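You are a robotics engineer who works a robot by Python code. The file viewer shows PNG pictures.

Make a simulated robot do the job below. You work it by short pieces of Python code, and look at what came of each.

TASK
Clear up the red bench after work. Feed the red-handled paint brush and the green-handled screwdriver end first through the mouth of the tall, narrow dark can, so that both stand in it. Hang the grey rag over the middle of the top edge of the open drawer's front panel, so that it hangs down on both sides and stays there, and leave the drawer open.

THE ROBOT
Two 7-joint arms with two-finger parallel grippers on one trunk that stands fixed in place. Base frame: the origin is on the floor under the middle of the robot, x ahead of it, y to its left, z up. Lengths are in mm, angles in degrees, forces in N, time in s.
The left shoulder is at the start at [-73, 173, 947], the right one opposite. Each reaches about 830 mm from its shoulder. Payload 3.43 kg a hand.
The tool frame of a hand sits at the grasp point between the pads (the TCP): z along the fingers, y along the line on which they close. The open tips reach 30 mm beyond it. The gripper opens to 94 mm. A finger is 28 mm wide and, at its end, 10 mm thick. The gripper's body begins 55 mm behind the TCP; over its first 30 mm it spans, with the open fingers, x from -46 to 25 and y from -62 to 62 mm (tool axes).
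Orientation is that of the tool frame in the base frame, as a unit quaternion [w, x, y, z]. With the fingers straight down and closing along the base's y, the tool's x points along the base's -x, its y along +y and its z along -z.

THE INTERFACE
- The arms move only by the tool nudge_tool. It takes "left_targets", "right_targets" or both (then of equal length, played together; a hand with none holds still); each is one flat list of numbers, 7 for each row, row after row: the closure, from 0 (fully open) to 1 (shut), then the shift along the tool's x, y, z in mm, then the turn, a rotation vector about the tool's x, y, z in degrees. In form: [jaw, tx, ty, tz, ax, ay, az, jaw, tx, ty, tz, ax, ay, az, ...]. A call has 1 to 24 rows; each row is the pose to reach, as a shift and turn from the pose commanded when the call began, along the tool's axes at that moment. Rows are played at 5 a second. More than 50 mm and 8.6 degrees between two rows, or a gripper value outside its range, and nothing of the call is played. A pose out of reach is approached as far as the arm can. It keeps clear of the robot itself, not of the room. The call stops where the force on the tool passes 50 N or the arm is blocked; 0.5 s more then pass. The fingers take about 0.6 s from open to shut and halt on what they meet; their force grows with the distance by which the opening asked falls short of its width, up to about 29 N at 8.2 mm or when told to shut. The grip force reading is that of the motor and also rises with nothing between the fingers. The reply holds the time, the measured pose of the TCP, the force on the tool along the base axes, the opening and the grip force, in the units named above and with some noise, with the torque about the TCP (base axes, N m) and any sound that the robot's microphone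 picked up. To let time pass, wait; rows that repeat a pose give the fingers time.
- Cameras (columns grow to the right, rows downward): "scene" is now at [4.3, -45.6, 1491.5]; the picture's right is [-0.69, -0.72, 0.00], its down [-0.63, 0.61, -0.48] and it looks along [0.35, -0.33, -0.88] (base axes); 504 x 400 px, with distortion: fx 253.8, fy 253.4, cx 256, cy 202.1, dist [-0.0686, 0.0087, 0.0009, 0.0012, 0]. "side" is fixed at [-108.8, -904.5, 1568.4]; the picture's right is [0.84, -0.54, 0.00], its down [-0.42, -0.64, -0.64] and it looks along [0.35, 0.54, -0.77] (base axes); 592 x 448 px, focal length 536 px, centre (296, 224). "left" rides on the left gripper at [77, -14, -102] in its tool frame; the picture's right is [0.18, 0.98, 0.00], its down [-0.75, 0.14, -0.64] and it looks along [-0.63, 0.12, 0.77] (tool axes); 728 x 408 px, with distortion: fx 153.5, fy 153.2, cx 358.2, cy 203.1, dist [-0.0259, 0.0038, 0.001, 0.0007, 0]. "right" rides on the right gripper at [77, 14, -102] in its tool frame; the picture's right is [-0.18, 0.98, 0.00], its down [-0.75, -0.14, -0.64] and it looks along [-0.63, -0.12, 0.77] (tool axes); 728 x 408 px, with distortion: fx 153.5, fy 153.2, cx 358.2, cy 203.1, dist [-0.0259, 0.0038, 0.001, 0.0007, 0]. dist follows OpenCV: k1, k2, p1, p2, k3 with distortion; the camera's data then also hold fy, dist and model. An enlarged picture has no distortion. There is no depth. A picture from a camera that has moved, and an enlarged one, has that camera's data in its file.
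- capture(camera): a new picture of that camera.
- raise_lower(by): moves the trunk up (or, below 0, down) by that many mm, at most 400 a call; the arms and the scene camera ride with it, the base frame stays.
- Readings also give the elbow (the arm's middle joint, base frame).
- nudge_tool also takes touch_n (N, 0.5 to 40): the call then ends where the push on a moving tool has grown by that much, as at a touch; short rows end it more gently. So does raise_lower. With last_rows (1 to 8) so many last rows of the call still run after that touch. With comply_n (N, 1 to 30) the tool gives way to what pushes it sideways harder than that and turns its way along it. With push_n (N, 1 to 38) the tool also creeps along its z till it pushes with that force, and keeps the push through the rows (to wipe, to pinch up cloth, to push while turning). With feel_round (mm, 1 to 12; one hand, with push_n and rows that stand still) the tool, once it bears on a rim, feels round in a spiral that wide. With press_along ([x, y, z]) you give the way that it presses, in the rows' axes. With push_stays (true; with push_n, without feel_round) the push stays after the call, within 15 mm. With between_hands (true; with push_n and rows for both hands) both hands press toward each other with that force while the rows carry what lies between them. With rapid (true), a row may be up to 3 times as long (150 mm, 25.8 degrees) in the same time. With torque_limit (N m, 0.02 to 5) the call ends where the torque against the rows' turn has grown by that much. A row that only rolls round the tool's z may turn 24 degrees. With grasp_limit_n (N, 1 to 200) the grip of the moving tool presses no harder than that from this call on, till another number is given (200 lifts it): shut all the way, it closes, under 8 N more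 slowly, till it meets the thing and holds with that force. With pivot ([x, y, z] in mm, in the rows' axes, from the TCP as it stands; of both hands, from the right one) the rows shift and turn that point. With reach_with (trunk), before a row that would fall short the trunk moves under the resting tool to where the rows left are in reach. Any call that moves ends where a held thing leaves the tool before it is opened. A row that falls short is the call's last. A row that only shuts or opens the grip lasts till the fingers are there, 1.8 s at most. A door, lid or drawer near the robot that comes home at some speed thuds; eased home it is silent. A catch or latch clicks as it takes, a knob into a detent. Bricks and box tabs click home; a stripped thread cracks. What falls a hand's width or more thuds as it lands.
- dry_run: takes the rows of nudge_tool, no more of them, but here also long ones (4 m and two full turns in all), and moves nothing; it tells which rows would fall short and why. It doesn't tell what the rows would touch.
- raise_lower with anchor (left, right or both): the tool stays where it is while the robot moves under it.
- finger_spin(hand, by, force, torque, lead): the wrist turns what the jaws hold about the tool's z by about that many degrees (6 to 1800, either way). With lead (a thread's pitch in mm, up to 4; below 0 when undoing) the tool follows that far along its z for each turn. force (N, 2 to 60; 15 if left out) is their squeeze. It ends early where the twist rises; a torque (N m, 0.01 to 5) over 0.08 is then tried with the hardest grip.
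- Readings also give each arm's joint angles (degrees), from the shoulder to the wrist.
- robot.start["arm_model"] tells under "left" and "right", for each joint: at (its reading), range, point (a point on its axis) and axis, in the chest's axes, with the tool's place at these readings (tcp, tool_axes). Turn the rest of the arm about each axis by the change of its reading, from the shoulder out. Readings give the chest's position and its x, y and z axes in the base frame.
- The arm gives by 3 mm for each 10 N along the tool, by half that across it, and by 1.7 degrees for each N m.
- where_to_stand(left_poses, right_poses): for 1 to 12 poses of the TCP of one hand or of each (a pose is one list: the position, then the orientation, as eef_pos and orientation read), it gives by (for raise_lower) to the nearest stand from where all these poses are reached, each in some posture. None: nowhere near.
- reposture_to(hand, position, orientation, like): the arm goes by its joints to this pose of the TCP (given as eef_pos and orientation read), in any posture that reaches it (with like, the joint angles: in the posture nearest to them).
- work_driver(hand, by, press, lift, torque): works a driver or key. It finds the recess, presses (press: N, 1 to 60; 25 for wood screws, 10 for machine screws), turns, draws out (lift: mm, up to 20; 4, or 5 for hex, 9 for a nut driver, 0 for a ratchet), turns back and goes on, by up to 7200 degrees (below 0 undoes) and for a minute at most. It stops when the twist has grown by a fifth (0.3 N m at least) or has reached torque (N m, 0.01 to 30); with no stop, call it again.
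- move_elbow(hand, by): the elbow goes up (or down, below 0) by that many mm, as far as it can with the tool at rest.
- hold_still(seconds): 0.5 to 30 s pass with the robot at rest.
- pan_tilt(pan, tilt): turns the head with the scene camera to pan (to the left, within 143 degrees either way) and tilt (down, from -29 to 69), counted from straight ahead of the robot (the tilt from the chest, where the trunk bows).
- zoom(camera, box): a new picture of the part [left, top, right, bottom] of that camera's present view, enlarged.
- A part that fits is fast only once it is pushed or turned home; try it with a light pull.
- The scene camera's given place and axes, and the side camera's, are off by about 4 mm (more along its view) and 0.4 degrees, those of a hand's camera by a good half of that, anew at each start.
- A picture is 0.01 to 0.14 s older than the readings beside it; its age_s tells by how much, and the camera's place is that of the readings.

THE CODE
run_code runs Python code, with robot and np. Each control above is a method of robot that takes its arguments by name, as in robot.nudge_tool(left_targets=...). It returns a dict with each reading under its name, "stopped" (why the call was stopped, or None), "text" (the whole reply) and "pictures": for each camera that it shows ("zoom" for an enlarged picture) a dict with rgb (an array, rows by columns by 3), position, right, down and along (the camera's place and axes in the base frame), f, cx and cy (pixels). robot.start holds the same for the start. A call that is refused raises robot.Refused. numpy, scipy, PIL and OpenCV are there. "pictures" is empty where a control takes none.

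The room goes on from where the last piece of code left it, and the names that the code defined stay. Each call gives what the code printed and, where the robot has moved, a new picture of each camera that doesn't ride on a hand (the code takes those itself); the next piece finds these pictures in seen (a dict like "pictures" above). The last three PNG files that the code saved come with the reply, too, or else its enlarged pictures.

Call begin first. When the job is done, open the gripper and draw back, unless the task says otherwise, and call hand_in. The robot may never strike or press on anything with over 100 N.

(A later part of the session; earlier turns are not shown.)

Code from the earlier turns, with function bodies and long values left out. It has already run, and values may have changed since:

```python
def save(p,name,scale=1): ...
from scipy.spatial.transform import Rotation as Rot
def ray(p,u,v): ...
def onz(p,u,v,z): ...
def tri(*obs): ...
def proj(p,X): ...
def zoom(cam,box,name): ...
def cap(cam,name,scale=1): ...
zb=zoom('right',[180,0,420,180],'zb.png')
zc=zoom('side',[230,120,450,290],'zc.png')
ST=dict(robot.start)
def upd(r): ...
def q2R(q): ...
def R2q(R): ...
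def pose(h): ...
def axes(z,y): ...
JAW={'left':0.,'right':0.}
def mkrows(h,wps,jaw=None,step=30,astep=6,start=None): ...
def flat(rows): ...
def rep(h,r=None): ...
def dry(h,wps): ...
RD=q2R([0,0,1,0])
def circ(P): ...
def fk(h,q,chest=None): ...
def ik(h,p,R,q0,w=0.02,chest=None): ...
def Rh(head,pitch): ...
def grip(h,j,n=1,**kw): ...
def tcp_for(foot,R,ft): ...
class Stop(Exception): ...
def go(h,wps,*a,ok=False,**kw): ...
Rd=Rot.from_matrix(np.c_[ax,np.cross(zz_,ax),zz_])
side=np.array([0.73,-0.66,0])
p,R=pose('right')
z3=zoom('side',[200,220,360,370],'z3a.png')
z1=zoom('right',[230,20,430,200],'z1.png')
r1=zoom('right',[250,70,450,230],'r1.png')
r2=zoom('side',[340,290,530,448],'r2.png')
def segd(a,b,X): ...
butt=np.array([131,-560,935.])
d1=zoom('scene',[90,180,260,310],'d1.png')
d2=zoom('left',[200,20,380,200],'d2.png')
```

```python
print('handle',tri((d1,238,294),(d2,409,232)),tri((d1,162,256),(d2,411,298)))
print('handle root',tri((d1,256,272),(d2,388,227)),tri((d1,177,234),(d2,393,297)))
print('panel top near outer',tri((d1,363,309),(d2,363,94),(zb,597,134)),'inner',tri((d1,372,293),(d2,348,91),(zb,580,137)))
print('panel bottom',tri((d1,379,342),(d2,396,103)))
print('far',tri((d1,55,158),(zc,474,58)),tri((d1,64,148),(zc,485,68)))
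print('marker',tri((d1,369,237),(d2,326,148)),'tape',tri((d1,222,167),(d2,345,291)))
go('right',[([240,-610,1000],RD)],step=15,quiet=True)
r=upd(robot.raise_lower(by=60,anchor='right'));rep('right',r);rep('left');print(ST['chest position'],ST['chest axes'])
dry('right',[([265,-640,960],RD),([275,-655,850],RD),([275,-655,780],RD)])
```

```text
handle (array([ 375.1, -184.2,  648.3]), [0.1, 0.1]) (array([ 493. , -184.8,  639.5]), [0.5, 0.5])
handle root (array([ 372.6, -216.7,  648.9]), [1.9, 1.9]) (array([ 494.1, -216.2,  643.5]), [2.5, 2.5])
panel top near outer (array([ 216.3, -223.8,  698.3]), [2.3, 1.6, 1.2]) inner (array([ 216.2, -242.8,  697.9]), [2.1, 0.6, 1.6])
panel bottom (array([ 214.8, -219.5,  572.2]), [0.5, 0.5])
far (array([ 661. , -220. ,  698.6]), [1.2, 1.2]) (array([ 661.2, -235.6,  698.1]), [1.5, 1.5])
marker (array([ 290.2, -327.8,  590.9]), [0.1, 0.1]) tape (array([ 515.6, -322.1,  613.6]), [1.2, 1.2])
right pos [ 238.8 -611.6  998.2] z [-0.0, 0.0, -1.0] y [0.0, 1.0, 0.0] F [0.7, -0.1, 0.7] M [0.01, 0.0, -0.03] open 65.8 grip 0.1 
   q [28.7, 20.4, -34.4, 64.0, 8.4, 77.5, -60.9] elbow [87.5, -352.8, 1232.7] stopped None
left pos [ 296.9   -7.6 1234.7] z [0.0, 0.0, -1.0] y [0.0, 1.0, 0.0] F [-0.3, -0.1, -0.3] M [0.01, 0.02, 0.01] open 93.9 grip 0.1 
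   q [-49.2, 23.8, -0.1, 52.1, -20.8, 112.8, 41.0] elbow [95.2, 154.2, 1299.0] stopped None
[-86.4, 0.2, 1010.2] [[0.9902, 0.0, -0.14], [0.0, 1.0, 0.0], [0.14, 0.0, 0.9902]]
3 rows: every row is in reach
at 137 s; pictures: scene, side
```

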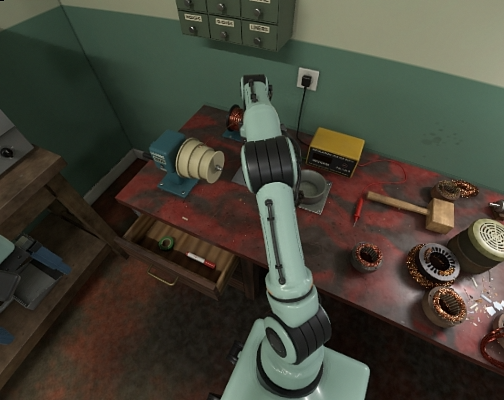

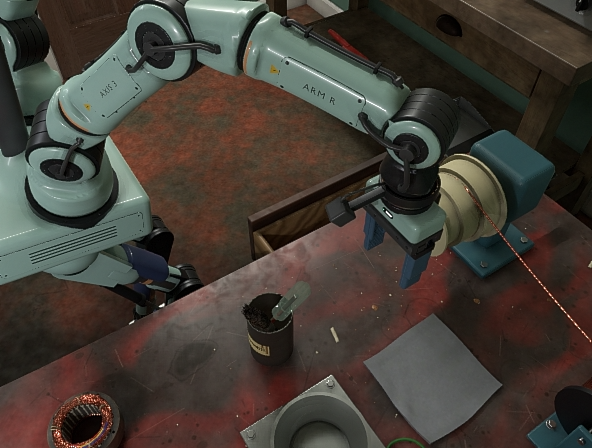

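```python
Rr=Rh(182,90)
go('right',[([262,-645,960],Rr),([277,-669,860],Rr),([277,-669,800],Rr)],step=12,jaw=0.575)
go('right',[([277,-669,778],Rr)],step=2,touch_n=3)
r1=zoom('right',[270,70,450,240],'r1.png')
r2=zoom('side',[340,290,530,448],'r2.png')
```

```text
right pos [ 277.  -667.8  801.2] z [0.01, 0.0, -1.0] y [-0.04, 1.0, 0.0] F [0.4, 0.5, 0.0] M [0.0, 0.0, 0.0] open 39.9 grip 0.0 
   q [42.9, 48.5, -27.3, 47.1, 18.3, 66.3, -65.7] elbow [139.0, -415.9, 1093.0] stopped None
   > right joints allow a turn about the tool's z of: [250.0, -120.0]
right pos [ 277.1 -669.1  784.2] z [-0.01, -0.0, -1.0] y [-0.04, 1.0, -0.0] F [1.0, 0.1, 2.8] M [0.0, 0.0, 0.01] open 39.9 grip 0.1 
   q [43.3, 50.5, -27.1, 46.1, 18.2, 65.5, -65.3] elbow [142.5, -417.9, 1083.7] stopped stopped in row 11 (right hand): the force on the tool changed by as much as was asked; the commanded pose now lies on the row's line, as far along as the tool got
   > right joints allow a turn about the tool's z of: [250.0, -120.0]
   > stopped in row 11 (right hand): the force on the tool changed by as much as was asked; the commanded pose now lies on the row's line, as far along as the tool got
at 144 s; pictures: scene, side, r1.png, r2.png
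```

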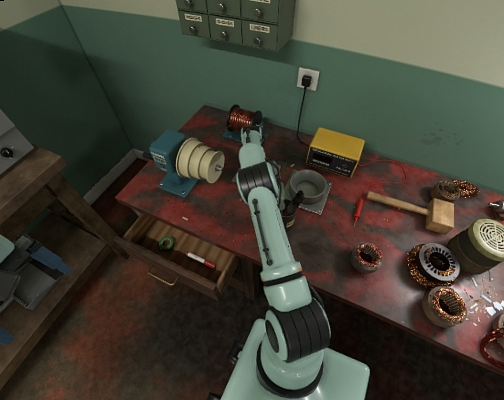

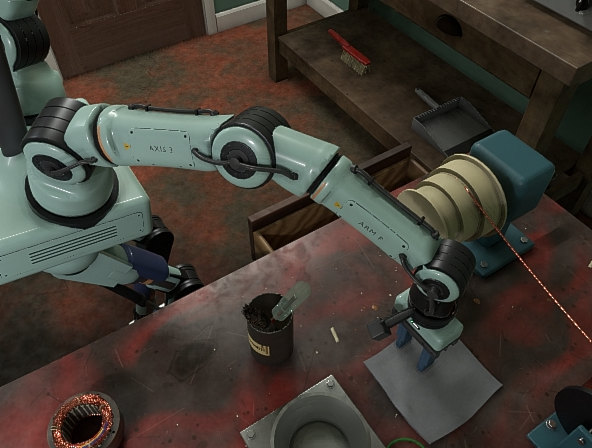

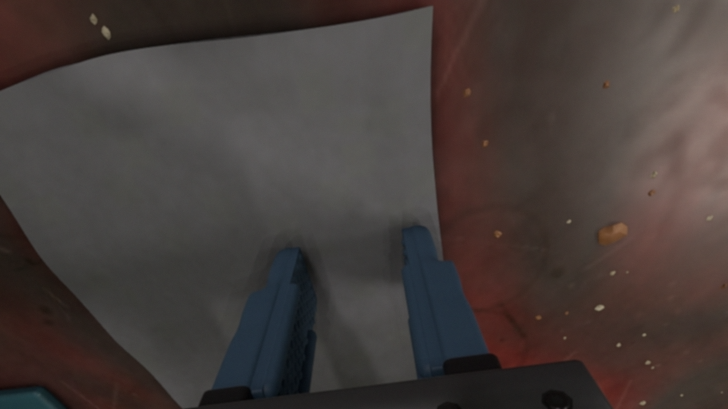

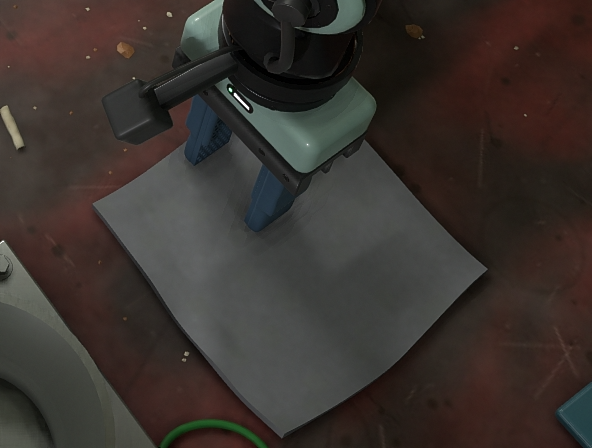

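```python
js=[0.575]*3+list(np.linspace(0.62,1.0,9))+[1,1]
r=upd(robot.nudge_tool(right_targets=flat([[j,0,0,0,0,0,0] for j in js]),push_n=6));JAW['right']=1.0;rep('right',r)
r1=zoom('right',[270,70,450,240],'r1.png')
r2=zoom('side',[340,290,530,448],'r2.png')
```

```text
right pos [ 278.1 -671.1  784.6] z [-0.0, -0.0, -1.0] y [-0.04, 1.0, -0.0] F [-0.5, -0.6, 5.4] M [0.03, 0.03, 0.01] open 8.9 grip 13.8 
   q [43.4, 50.6, -27.0, 46.1, 18.3, 65.1, -65.5] elbow [142.5, -417.9, 1083.7] stopped None
   > right joints allow a turn about the tool's z of: [250.0, -120.0]
at 152 s; pictures: scene, side, r1.png, r2.png
```

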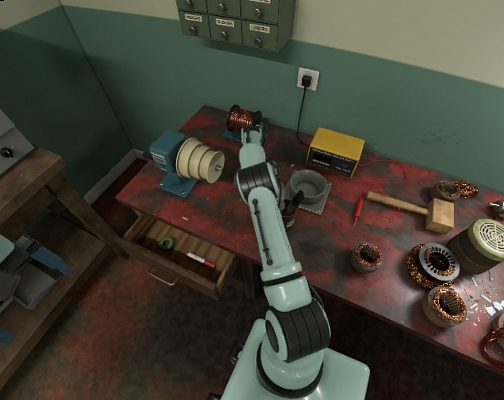

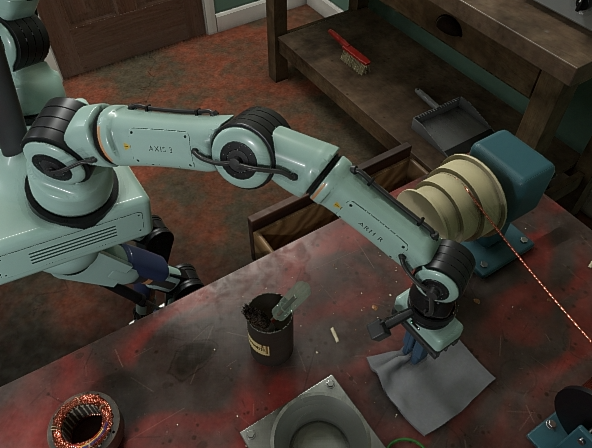

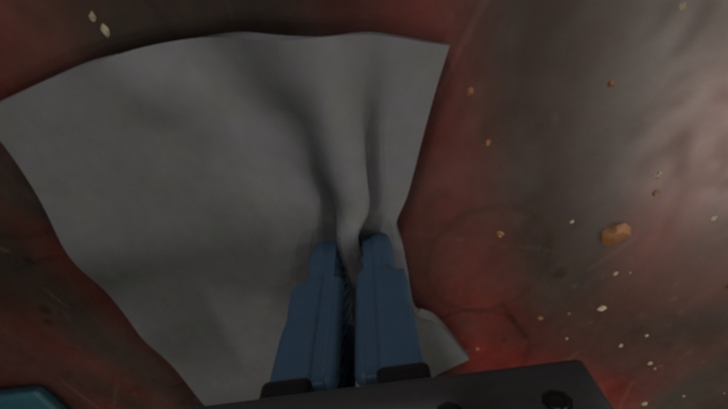

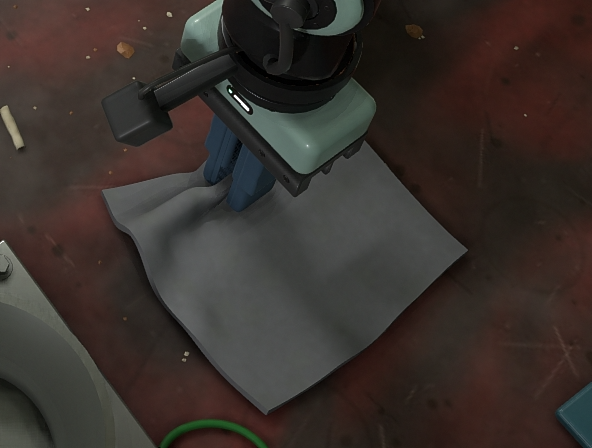

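```python
r=upd(robot.nudge_tool(right_targets=flat([[1,0,0,-z,0,0,0] for z in (0,1,2,3,5,8,12,16,20,20)])));rep('right',r)
r1=zoom('right',[270,70,450,240],'r1.png')
if not r['stopped'] and ST['right_opening']>2:
    go('right',[([275,-675,860],Rr),([265,-670,930],Rr)],step=7)
    r1=zoom('right',[250,70,470,240],'r1b.png')
r2=zoom('side',[340,240,540,440],'r2.png')
```

```text
right pos [ 276.9 -669.3  799.9] z [0.0, -0.0, -1.0] y [-0.04, 1.0, -0.0] F [0.5, 0.2, -0.6] M [-0.02, 0.03, 0.0] open 8.7 grip 13.4 
   q [43.0, 48.9, -27.1, 46.4, 17.7, 66.6, -65.3] elbow [140.9, -416.8, 1091.4] stopped None
   > right joints allow a turn about the tool's z of: [250.0, -120.0]
right pos [ 266.5 -669.9  928.6] z [-0.0, -0.0, -1.0] y [-0.03, 1.0, 0.0] F [0.2, -0.6, 0.1] M [0.02, 0.01, 0.02] open 8.7 grip 13.6 
   q [42.9, 39.1, -27.7, 40.2, 14.9, 82.1, -64.2] elbow [119.8, -408.8, 1140.0] stopped None
   > right joints allow a turn about the tool's z of: [250.0, -110.0]
at 159 s; pictures: scene, side, r1.png, r1b.png, r2.png
```

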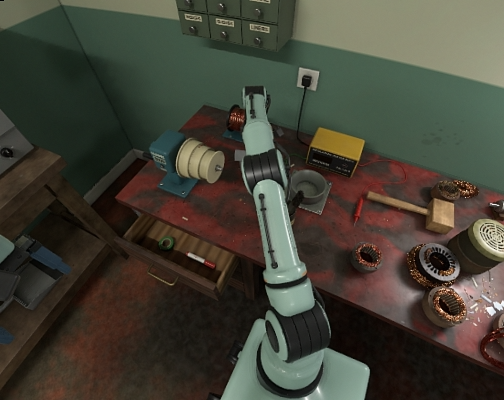

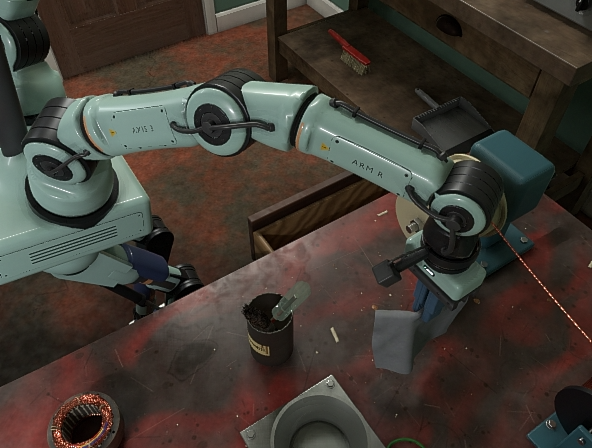

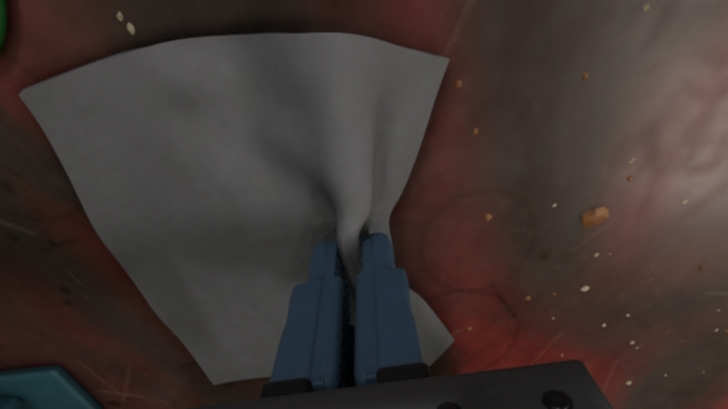

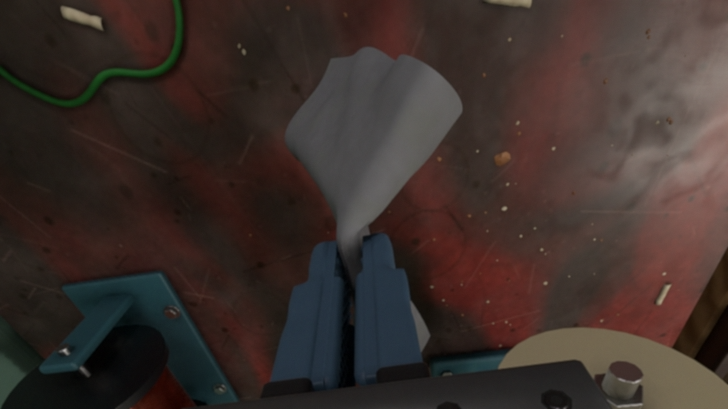

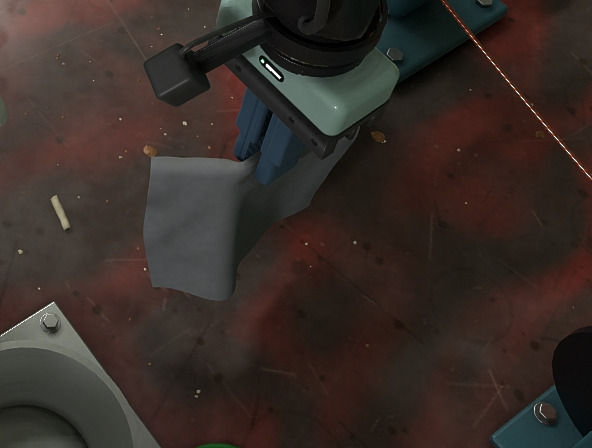

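```python
w=[([255,-635,985],Rr),([248,-580,1040],Rr),([255,-440,1040],Rr)]
dry('right',w)
go('right',w,step=12)
go('right',[([330,-340,1000],RD),([438,-285,900],RD)],step=12)
robot.pan_tilt(pan=-30,tilt=58)
r2=zoom('side',[260,90,440,260],'r2.png')
r3=cap('left','r3.png',1.5)
r1=zoom('right',[250,70,470,240],'r1.png')
```

```text
3 rows: every row is in reach
Traceback (most recent call last):
  File "code41", line 4, in <module>
    go('right',w,step=12)
    ~~^^^^^^^^^^^^^^^^^^^
  File "code14", line 5, in go
    r=_go(h,wps,*a,**kw)
  File "code4", line 40, in go
    assert len(rows)<=24,len(rows)
           ^^^^^^^^^^^^^
AssertionError: 25
at 160 s; pictures: scene, side
```

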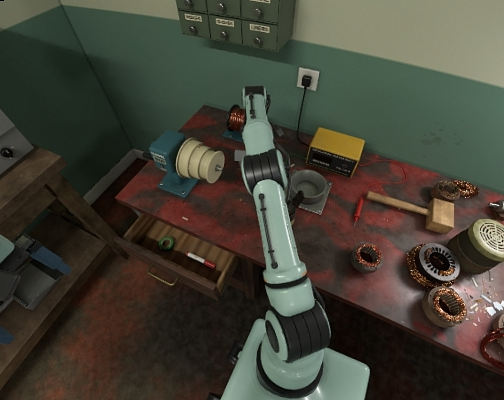

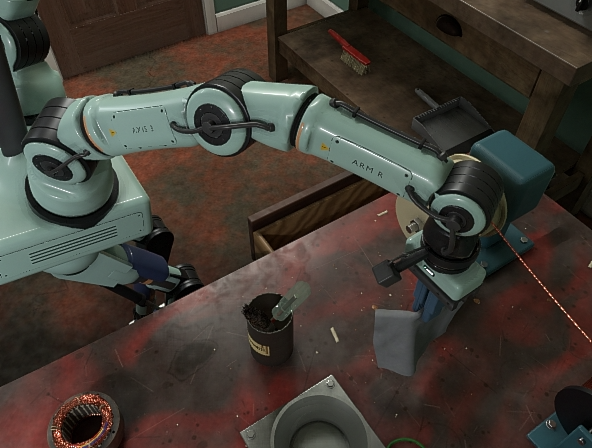

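```python
go('right',w[:2],step=12)
go('right',w[2:],step=12)
go('right',[([330,-340,1000],RD)],step=12,quiet=True)
go('right',[([438,-285,900],RD)],step=12)
robot.pan_tilt(pan=-30,tilt=58)
r2=zoom('side',[260,90,440,260],'r2.png')
r3=cap('left','r3.png',1.5)
r1=zoom('right',[250,70,470,240],'r1.png')
```

```text
right pos [ 247.7 -582.2 1041. ] z [-0.0, -0.0, -1.0] y [-0.04, 1.0, -0.0] F [0.3, -0.1, -0.1] M [-0.01, 0.02, 0.03] open 8.7 grip 13.0 
   q [25.5, 14.7, -29.7, 64.7, 1.7, 81.5, -56.7] elbow [72.8, -340.2, 1257.1] stopped None
   > right joints allow a turn about the tool's z of: [260.0, -120.0]
right pos [ 254.7 -439.9 1041.5] z [0.0, 0.0, -1.0] y [-0.03, 1.0, -0.0] F [-0.2, 0.4, 0.1] M [-0.02, 0.02, 0.04] open 8.7 grip 13.4 
   q [8.4, -3.9, -19.6, 94.6, -15.4, 72.4, -28.9] elbow [-4.7, -294.0, 1303.2] stopped None
   > right joints allow a turn about the tool's z of: [200.0, -140.0]
right pos [ 438.8 -285.5  900.4] z [0.0, 0.0, -1.0] y [0.0, 1.0, 0.0] F [0.1, -0.9, 0.2] M [0.03, -0.02, 0.04] open 8.7 grip 13.1 
   q [-2.8, 29.4, -12.7, 81.1, -14.2, 59.8, -3.1] elbow [165.0, -262.3, 1224.4] stopped None
   > right joints allow a turn about the tool's z of: [220.0, -190.0]
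at 174 s; pictures: scene, side, r2.png, r3.png, r1.png
```

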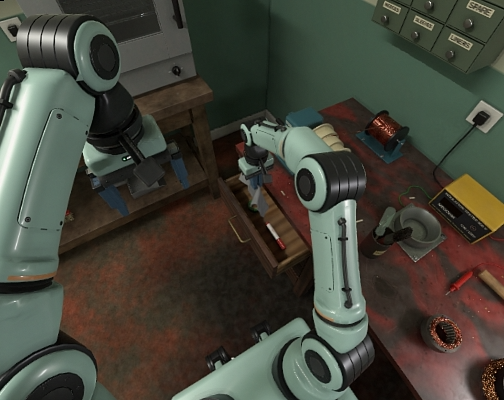

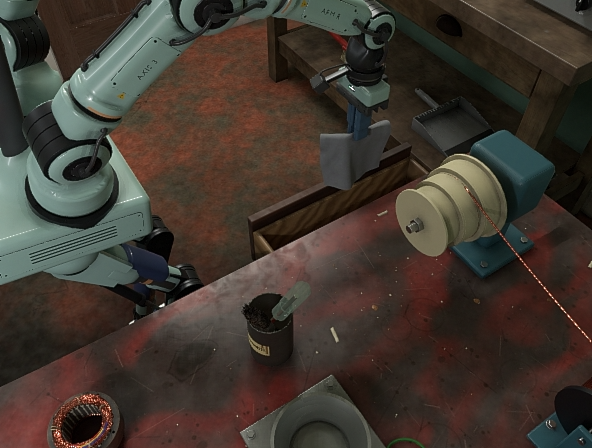

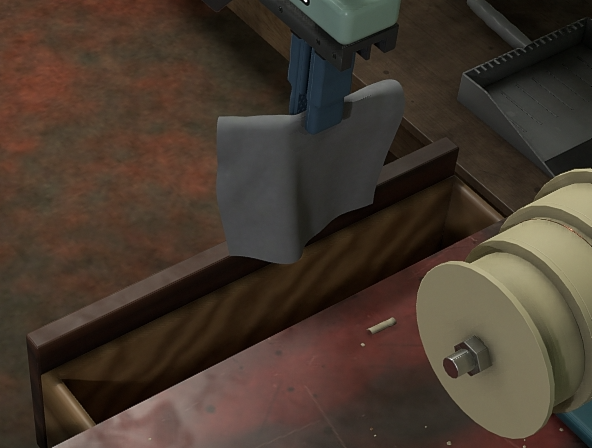

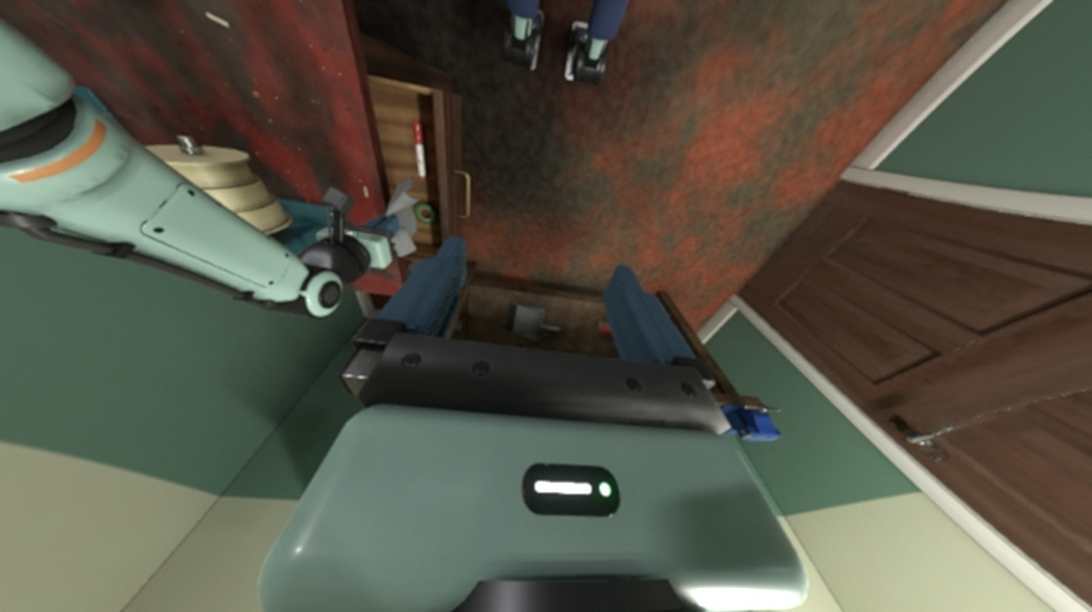

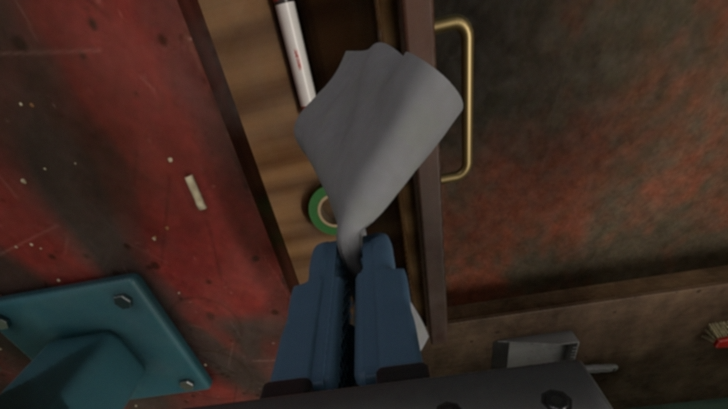

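```python
a=zoom('scene',[215,160,305,250],'a.png')
b=zoom('left',[225,100,325,190],'b.png')
for nm,uv in dict(bl=(228,254),bm=(295,262),br=(373,203),tl=(218,117),tr=(400,83),tip=(322,130)).items():
    o,d=ray(r2,*uv)
    print(nm,[ (o+d*(y-o[1])/d[1]).round() for y in (-305,-285,-265)])
```

```text
bl [array([ 348., -305.,  792.]), array([ 364., -285.,  766.]), array([ 379., -265.,  740.])]
bm [array([ 417., -305.,  744.]), array([ 434., -285.,  717.]), array([ 452., -265.,  689.])]
br [array([ 493., -305.,  770.]), array([ 513., -285.,  743.]), array([ 533., -265.,  716.])]
tl [array([ 333., -305.,  934.]), array([ 348., -285.,  913.]), array([ 363., -265.,  892.])]
tr [array([ 501., -305.,  890.]), array([ 521., -285.,  867.]), array([ 541., -265.,  844.])]
tip [array([ 429., -305.,  878.]), array([ 447., -285.,  855.]), array([ 465., -265.,  832.])]
at 174 s; pictures: a.png, b.png
```

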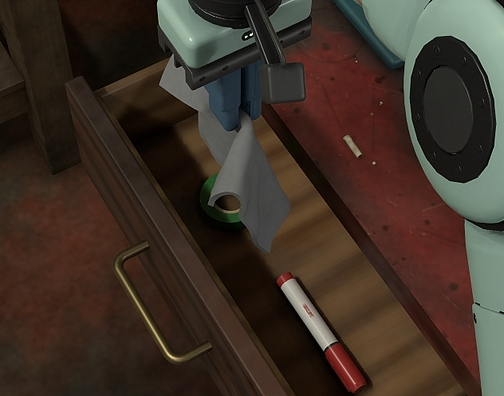

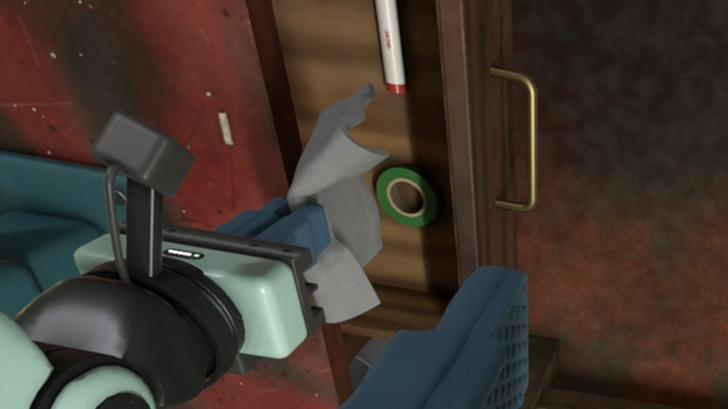

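```python
print('near bottom',tri((a,268,252),(r2,228,254),(b,370,84)))
print('near top corner',tri((a,210,205),(b,388,154)),'far top corner',tri((a,160,84),(b,380,303)))
print('far bottom',tri((r2,373,203),(b,382,248)))
XC=439.
def drp(y,z,tilt):
    R=Rot.from_rotvec([-np.radians(tilt),0,0])*RD
    return np.array([XC,y,z])-R.apply([0,0,30]),R
print(drp(-202,699,50)[0],drp(-202,699,50)[1].apply([0,0,1]))
arc=[drp(-262,742,0),drp(-243,744,10),drp(-222,738,25),drp(-205,722,40),drp(-199,703,52),drp(-202,692,58)]
q=ST['right_joint angles']
for P,R in arc:
    q,e=ik('right',P,R,q);print(P,q,round(e,1),fk('right',q)[2][[3,5]].round().tolist())
dry('right',[drp(-285,742,0)]+arc)
go('right',[drp(-285,790,0),drp(-280,742,0)],step=7)
a=zoom('scene',[205,165,295,255],'a.png')
r2=zoom('side',[280,110,420,250],'r2.png')
r1=zoom('right',[250,70,470,240],'r1.png')
```

```text
near bottom (array([ 375. , -277. ,  756.9]), [3.9, 5.3, 1.8])
near top corner (array([ 393.8, -232.6,  848.3]), [0.3, 0.3]) far top corner (array([ 503.6, -249.5,  859.9]), [0.1, 0.1])
far bottom (array([ 509.5, -290.6,  751.1]), [2.0, 2.0])
[ 439.  -179.   718.3] [ 0.  -0.8 -0.6]
[ 439. -262.  772.] [ -0.6  42.  -13.   85.4 -14.3  43.   -0.1] 0.0 [[211.0, -253.0, 1171.0], [439.0, -262.0, 977.0]]
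[ 439.  -237.8  773.5] [-12.8  44.7 -21.7  87.5 -21.8  42.2  12.8] 0.0 [[217.0, -204.0, 1177.0], [439.0, -202.0, 975.0]]
[ 439.  -209.3  765.2] [-26.4  53.7 -31.9  86.3 -29.4  45.4  28.3] 0.0 [[225.0, -130.0, 1161.0], [439.0, -123.0, 951.0]]
[ 439.  -185.7  745. ] [-33.8  66.6 -37.7  80.3 -33.1  52.7  39.1] 0.0 [[229.0, -65.0, 1116.0], [439.0, -54.0, 902.0]]
[ 439.  -175.4  721.5] [-35.5  78.2 -40.6  71.8 -34.6  61.   44.5] 0.0 [[229.0, -29.0, 1061.0], [439.0, -14.0, 848.0]]
[ 439.  -176.6  707.9] [-34.9  84.1 -42.   66.7 -35.4  65.4  46.2] 0.0 [[229.0, -20.0, 1029.0], [439.0, -3.0, 817.0]]
7 rows: every row is in reach
right pos [ 439.6 -280.9  771.1] z [-0.0, -0.01, -1.0] y [0.0, 1.0, -0.01] F [0.6, 0.0, -0.8] M [0.0, -0.03, 0.02] open 8.7 grip 13.9 
   q [1.4, 42.2, -13.0, 83.8, -14.1, 43.8, -2.3] elbow [212.0, -261.3, 1168.6] stopped None
   > right joints allow a turn about the tool's z of: [220.0, -200.0]
at 179 s; pictures: scene, side, a.png, r2.png, r1.png
```

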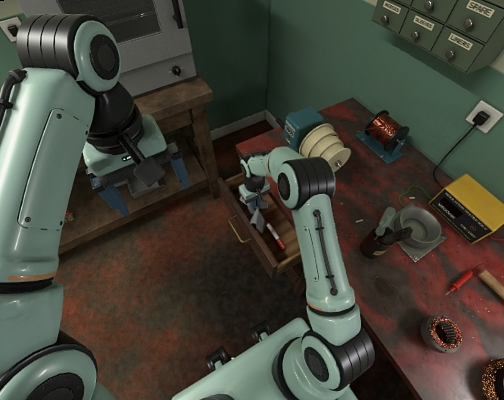

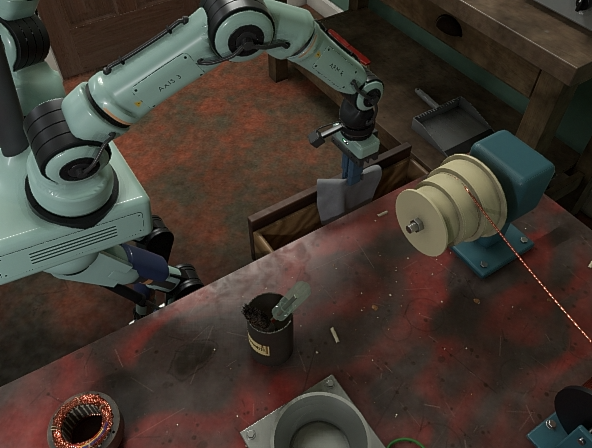

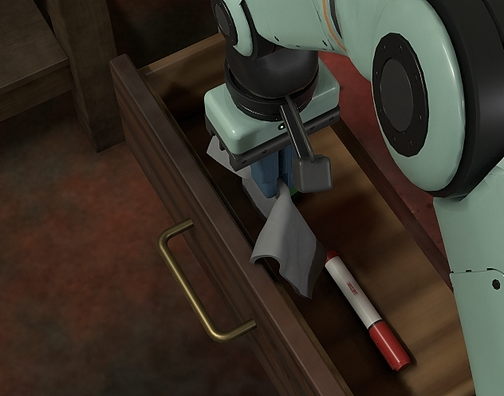

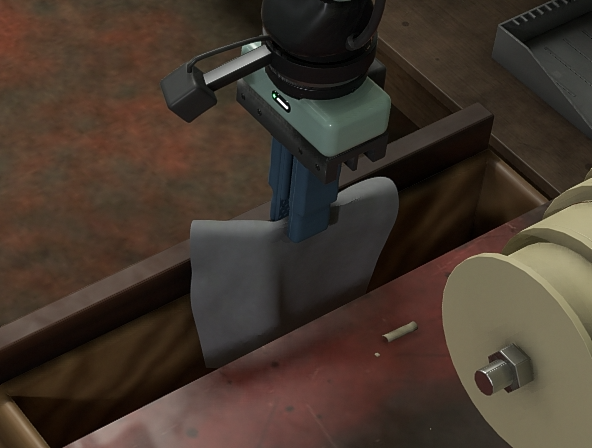

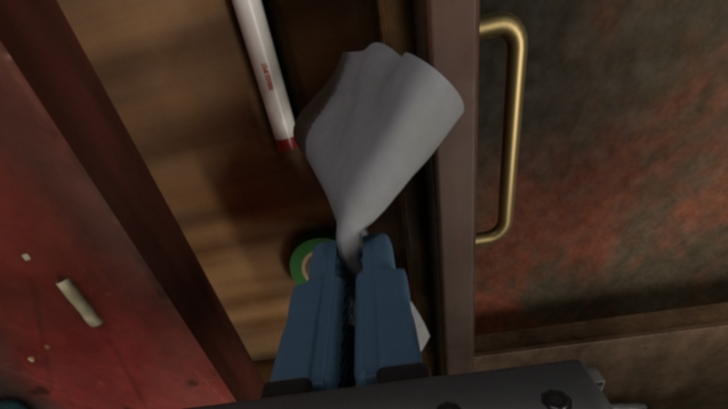

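```python
go('right',[drp(-262,747,0),drp(-240,748,4),drp(-218,742,14),drp(-202,729,28)],step=5,astep=2.5)
a=zoom('scene',[195,170,285,260],'a.png')
r2=zoom('side',[280,110,420,250],'r2.png')
r1=zoom('right',[250,70,470,240],'r1.png')
```

```text
right pos [ 439.4 -186.8  757.1] z [0.0, -0.47, -0.88] y [-0.0, 0.88, -0.47] F [-0.3, -0.7, 0.0] M [0.0, -0.02, 0.0] open 8.2 grip 13.0 
   q [-29.3, 57.4, -32.6, 84.8, -30.0, 46.8, 32.3] elbow [224.6, -110.3, 1151.9] stopped None
   > right joints allow a turn about the tool's z of: [200.0, -220.0]
at 184 s; pictures: scene, side, a.png, r2.png, r1.png
```

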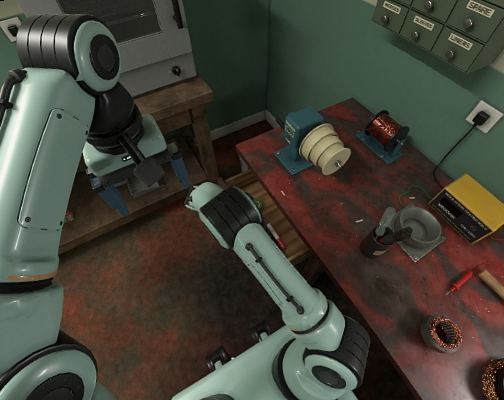

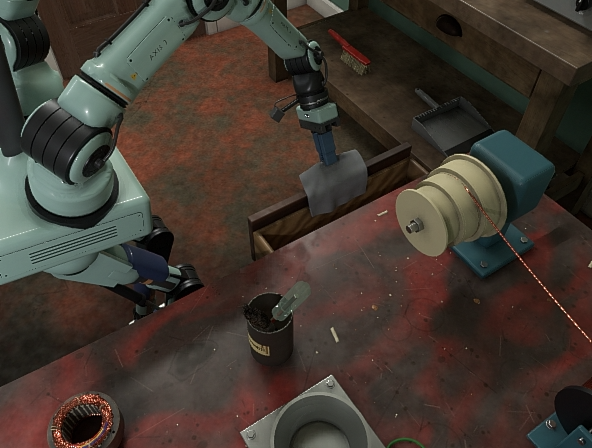

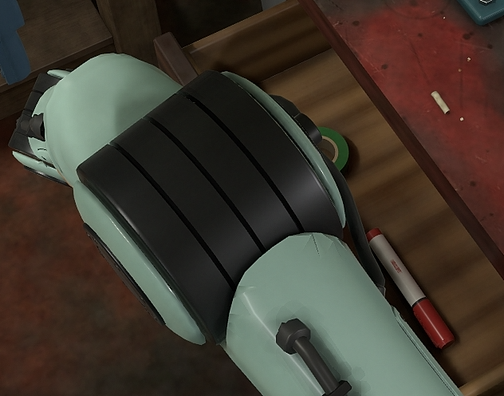

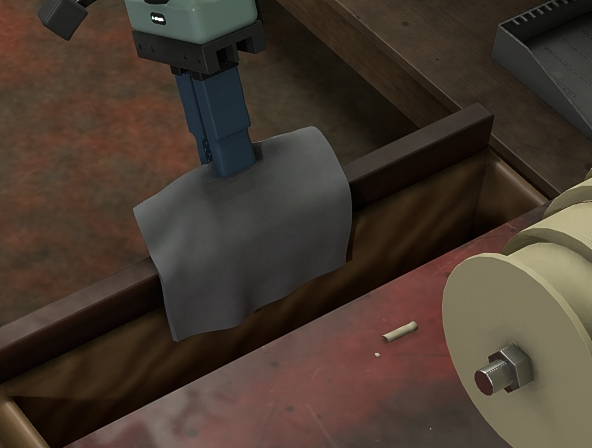

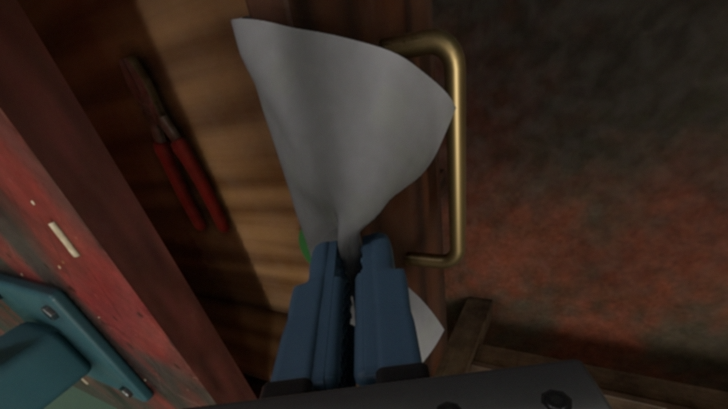

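```python
print('inner near corner',tri((r2,175,341),(r1,232,19)))
go('right',[drp(-196,713,40),drp(-197,702,46)],step=3,astep=2)
r2=zoom('side',[280,110,420,250],'r2.png')
r1=zoom('right',[250,50,470,240],'r1.png')
b=zoom('left',[240,90,360,190],'b.png')
```

```text
inner near corner (array([ 346.9, -277.5,  675.9]), [5.1, 5.1])
right pos [ 439.  -177.6  721.6] z [-0.01, -0.72, -0.69] y [0.0, 0.69, -0.72] F [0.6, -0.6, 0.7] M [-0.02, -0.01, 0.0] open 7.6 grip 11.1 
   q [-34.5, 74.4, -39.0, 74.8, -33.5, 56.9, 42.8] elbow [230.7, -42.4, 1079.3] stopped None
   > right joints allow a turn about the tool's z of: [180.0, -230.0]
at 187 s; pictures: scene, side, r2.png, r1.png, b.png
```

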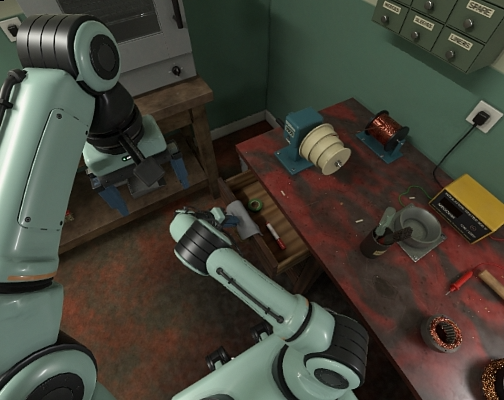

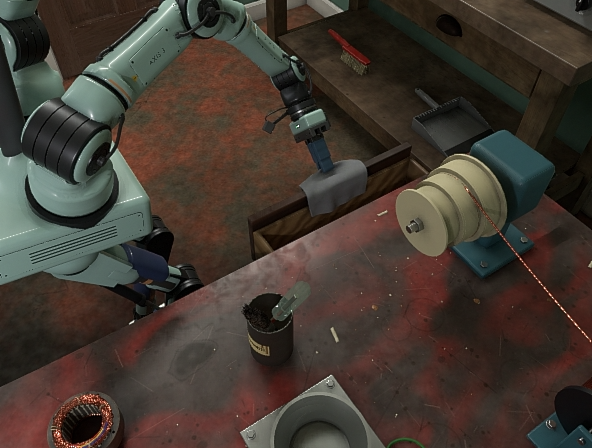

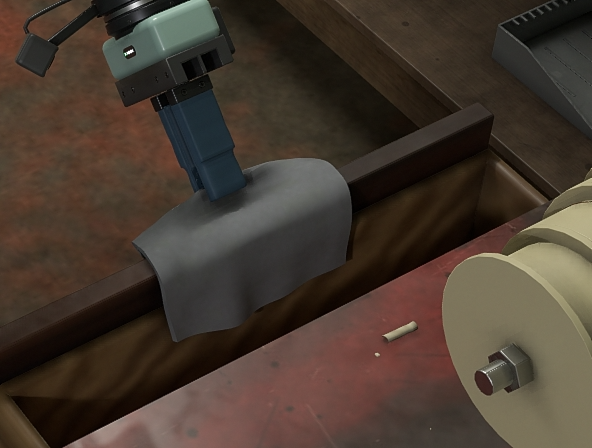

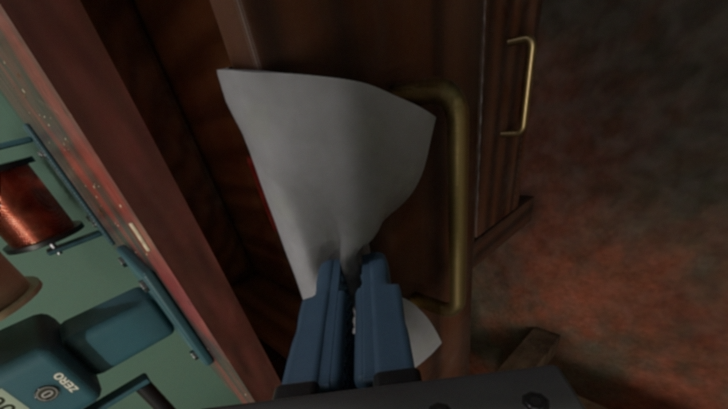

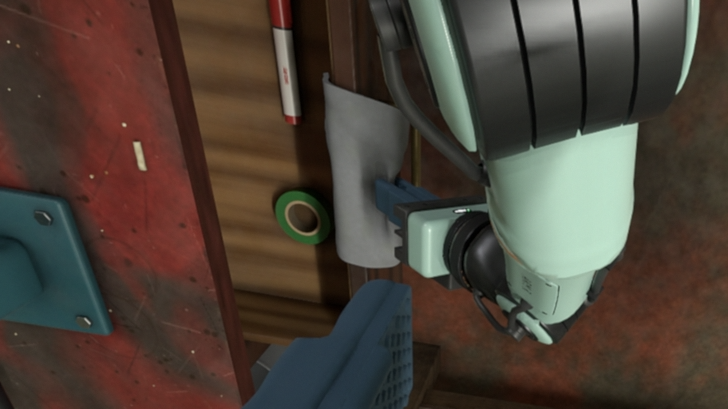

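```python
print('inner near corner',tri((r2,175,341),(b,327,73)),tri((r2,175,341),(r1,218,69)))
def ony(p,u,v,y):
    o,d=ray(p,u,v);return o+d*(y-o[1])/d[1]
def onx(p,u,v,x):
    o,d=ray(p,u,v);return o+d*(x-o[0])/d[0]
for y in (-247,-255,-265): print(y,ony(r2,175,341,y),ony(r2,347,261,y),ony(r2,243,325,y))
print('panel inner top edge',ony(r2,100,297,-241),ony(r2,420,157,-241))
for x in (370,385,400): print('outer near',onx(r1,436,117,x))
a=zoom('scene',[195,180,285,260],'a.png')
```

```text
inner near corner (array([ 353.7, -262.9,  655.9]), [1.8, 1.8]) (array([ 342.8, -286.6,  690.1]), [7.6, 7.6])
-247 [ 363.  -247.   633.6] [ 520.2 -247.   626.9] [ 424.6 -247.   612.9]
-255 [ 357.3 -255.   644.9] [ 512.5 -255.   638.4] [ 418.1 -255.   624.6]
-265 [ 350.1 -265.   659.2] [ 503.  -265.   652.7] [ 410.  -265.   639.1]
panel inner top edge [ 303.7 -241.   710.6] [ 584.2 -241.   696.4]
outer near [ 370.  -126.9  736. ]
outer near [ 385.  -193.2  646.4]
outer near [ 400.  -259.4  556.9]
at 187 s; pictures: a.png
```

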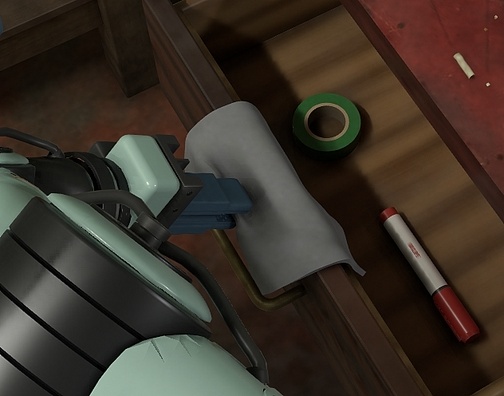

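```python
print('inner near',tri((a,365,274),(r2,175,341),(b,327,73)),tri((a,365,274),(r1,218,69)))
print('outer near',tri((a,264,295),(r1,436,117)))
print('handle corner',tri((a,266,304),(r1,455,95)))
```

```text
inner near (array([ 354.8, -262.9,  656.7]), [2.6, 3.1, 0.6]) (array([ 346. , -253.1,  705.4]), [6.7, 6.7])
outer near (array([ 383. , -186.4,  655.1]), [0.6, 0.6])
handle corner (array([ 378.7, -185.4,  644.4]), [0.6, 0.6])
at 187 s; pictures: none, as the robot has not moved
```

```python
r=upd(robot.nudge_tool(right_targets=flat([[j,0,0,0,0,0,0] for j in (0.95,0.9,0.87,0.84,0.8,0.76,0.72,0.68,0.64,0.6,0.6,0.6)])));JAW['right']=0.6;rep('right',r)
r1=zoom('right',[250,50,470,240],'r1.png')
p,R=pose('right')
go('right',[(p+[0,35,15],R),(p+[0,55,50],R)],step=4)
r2=zoom('side',[280,110,420,250],'r2.png')
r1=zoom('right',[250,50,470,240],'r1b.png')
```

```text
right pos [ 439.1 -177.8  721.2] z [-0.01, -0.72, -0.69] y [0.0, 0.69, -0.72] F [-0.6, -0.5, -0.6] M [0.02, -0.02, -0.01] open 37.9 grip 0.1 
   q [-34.4, 74.4, -38.9, 74.7, -33.5, 56.9, 42.8] elbow [233.7, -42.5, 1079.2] stopped None
   > right joints allow a turn about the tool's z of: [180.0, -230.0]
right pos [ 438.6 -122.8  771.7] z [-0.01, -0.72, -0.69] y [0.0, 0.69, -0.72] F [-0.4, -0.4, 0.2] M [0.0, 0.01, -0.01] open 37.9 grip 0.1 
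   q [-40.1, 71.4, -37.3, 72.3, -31.5, 65.9, 41.5] elbow [214.8, -23.9, 1104.2] stopped None
   > right joints allow a turn about the tool's z of: [180.0, -230.0]
at 195 s; pictures: scene, side, r1.png, r2.png, r1b.png
```

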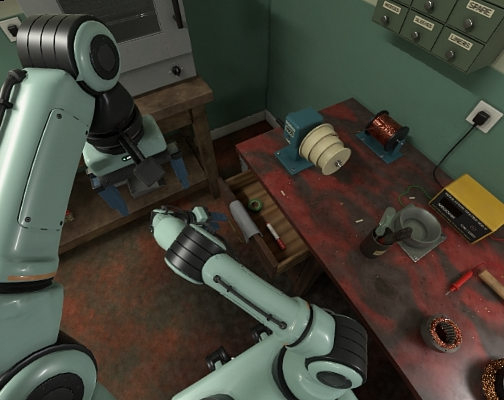

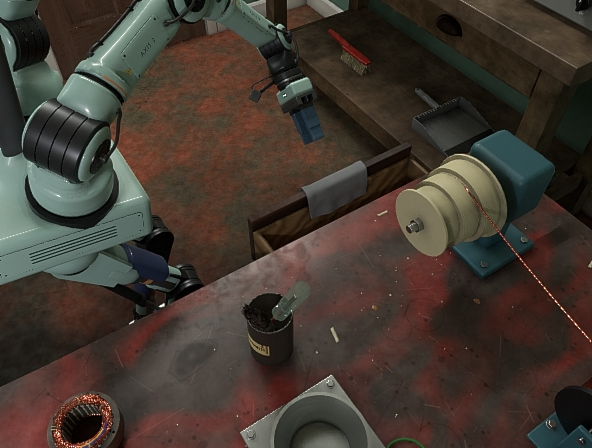

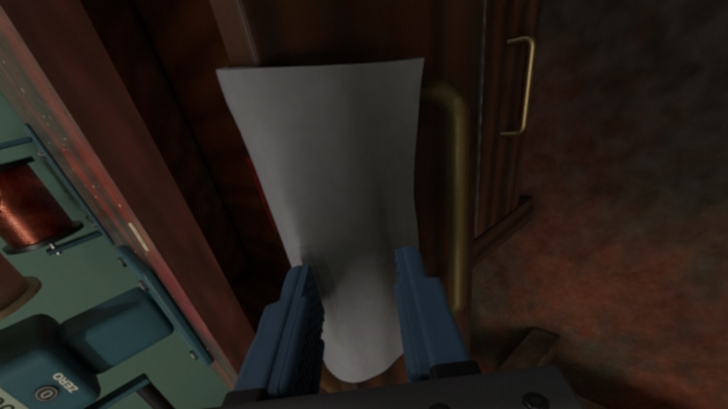

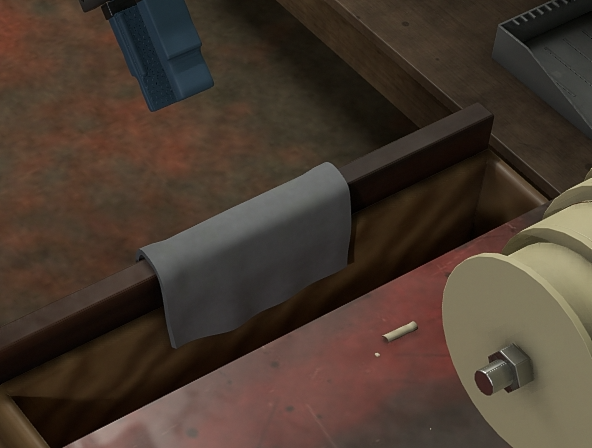

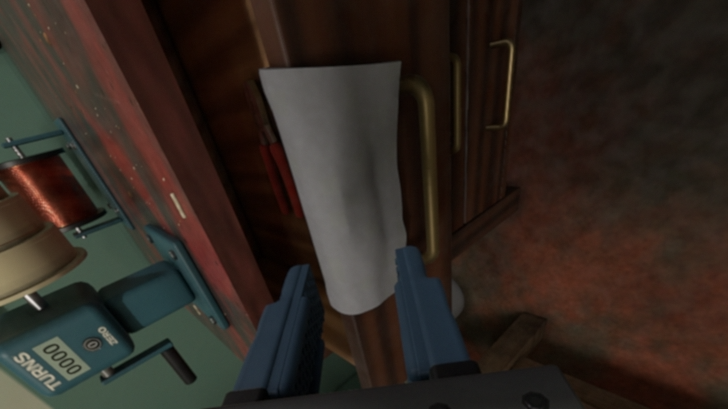

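```python
ra=r1
go('right',[([420,-170,860],drp(0,0,25)[1]),([340,-300,1000],RD)],step=15,astep=4,jaw=0.0)
r=upd(robot.hold_still(seconds=15))
f1=zoom('scene',[195,165,305,280],'f1.png')
f2=zoom('side',[230,120,450,290],'f2.png')
f3=zoom('left',[240,40,360,180],'f3.png')
```

```text
right pos [ 341.9 -298.2  999.4] z [0.0, -0.0, -1.0] y [-0.0, 1.0, -0.0] F [-0.1, -0.6, -0.1] M [0.02, -0.02, -0.01] open 93.9 grip 0.0 
   q [-25.0, 7.1, -33.1, 97.8, -16.2, 66.1, -3.9] elbow [55.2, -271.5, 1295.6] stopped None
   > right joints allow a turn about the tool's z of: [180.0, -170.0]
at 215 s; pictures: scene, side, f1.png, f2.png, f3.png
```

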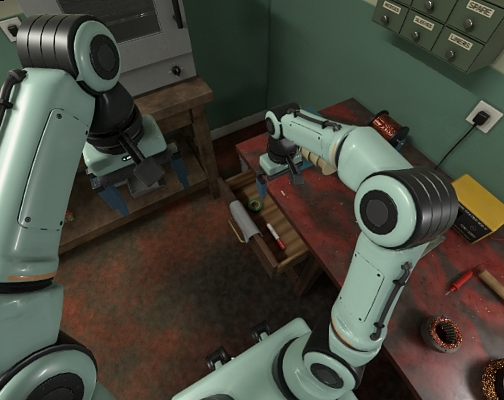

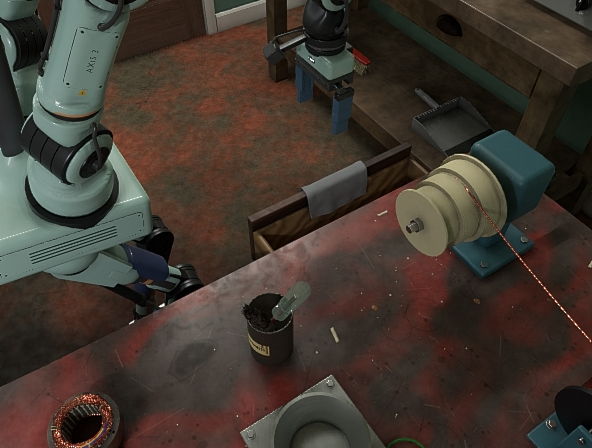

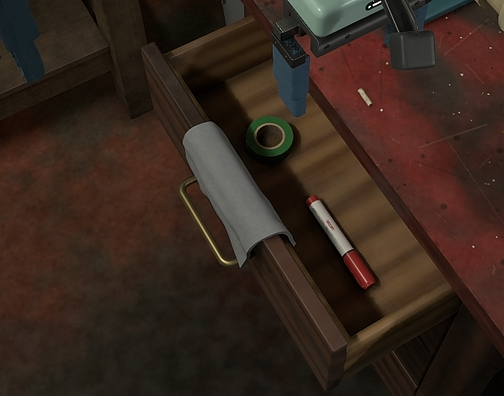

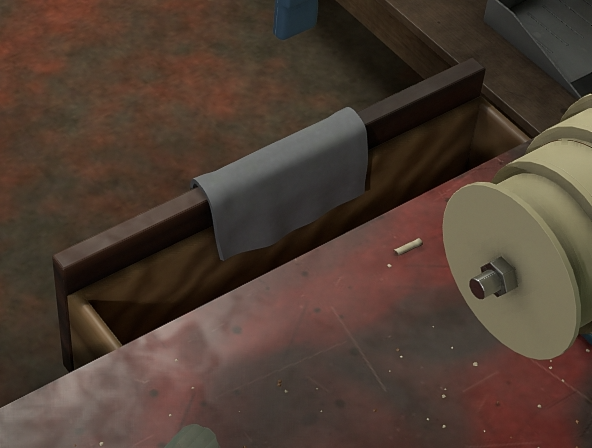

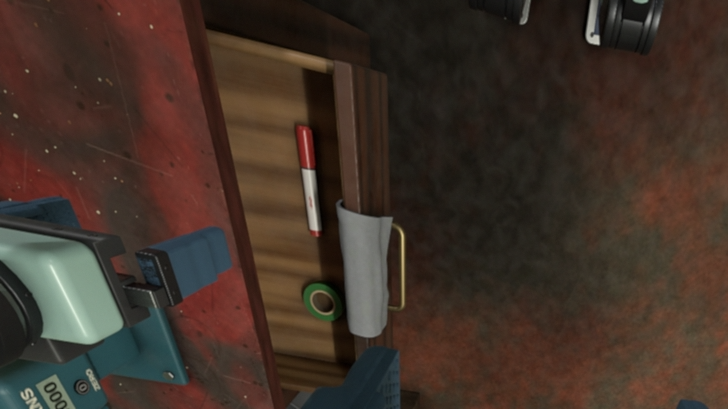

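```python
print('inner near',tri((f1,293,246),(f2,221,260),(f3,341,199)))
print('outer near',tri((f1,241,267),(f3,392,217),(ra,401,61)))
print('inner far',ony(f2,366,190,-255))
e0=onz(f1,338,348,699);e1=onz(f1,148,46,699);n=onz(f1,268,236,704);fa=onz(f1,200,123,704)
print('panel',e0,e1,(e0+e1)/2,'rag',n,fa,(n+fa)/2)
e0=onz(f2,58,262,699);e1=onz(f2,479,62,699);n=onz(f2,200,180,704);fa=onz(f2,352,108,704)
print('panel',(e0+e1)/2,'rag',n,fa,(n+fa)/2)
z3=zoom('side',[200,220,360,370],'z3.png')
z1=zoom('right',[190,0,430,130],'z1.png')
```

```text
inner near (array([ 354.6, -261.4,  648.9]), [3.7, 3.6, 2.7])
outer near (array([ 364.6, -195.7,  649. ]), [0.5, 0.6, 0.2])
inner far [ 514.9 -255.   635.2]
panel [ 220.  -228.9  699. ] [ 661.6 -229.   699. ] [ 440.8 -229.   699. ] rag [ 360.6 -228.3  704. ] [ 525.5 -231.5  704. ] [ 443.  -229.9  704. ]
panel [ 436.5 -227.3  699. ] rag [ 358.2 -217.   704. ] [ 520.1 -216.8  704. ] [ 439.2 -216.9  704. ]
at 215 s; pictures: z3.png, z1.png
```

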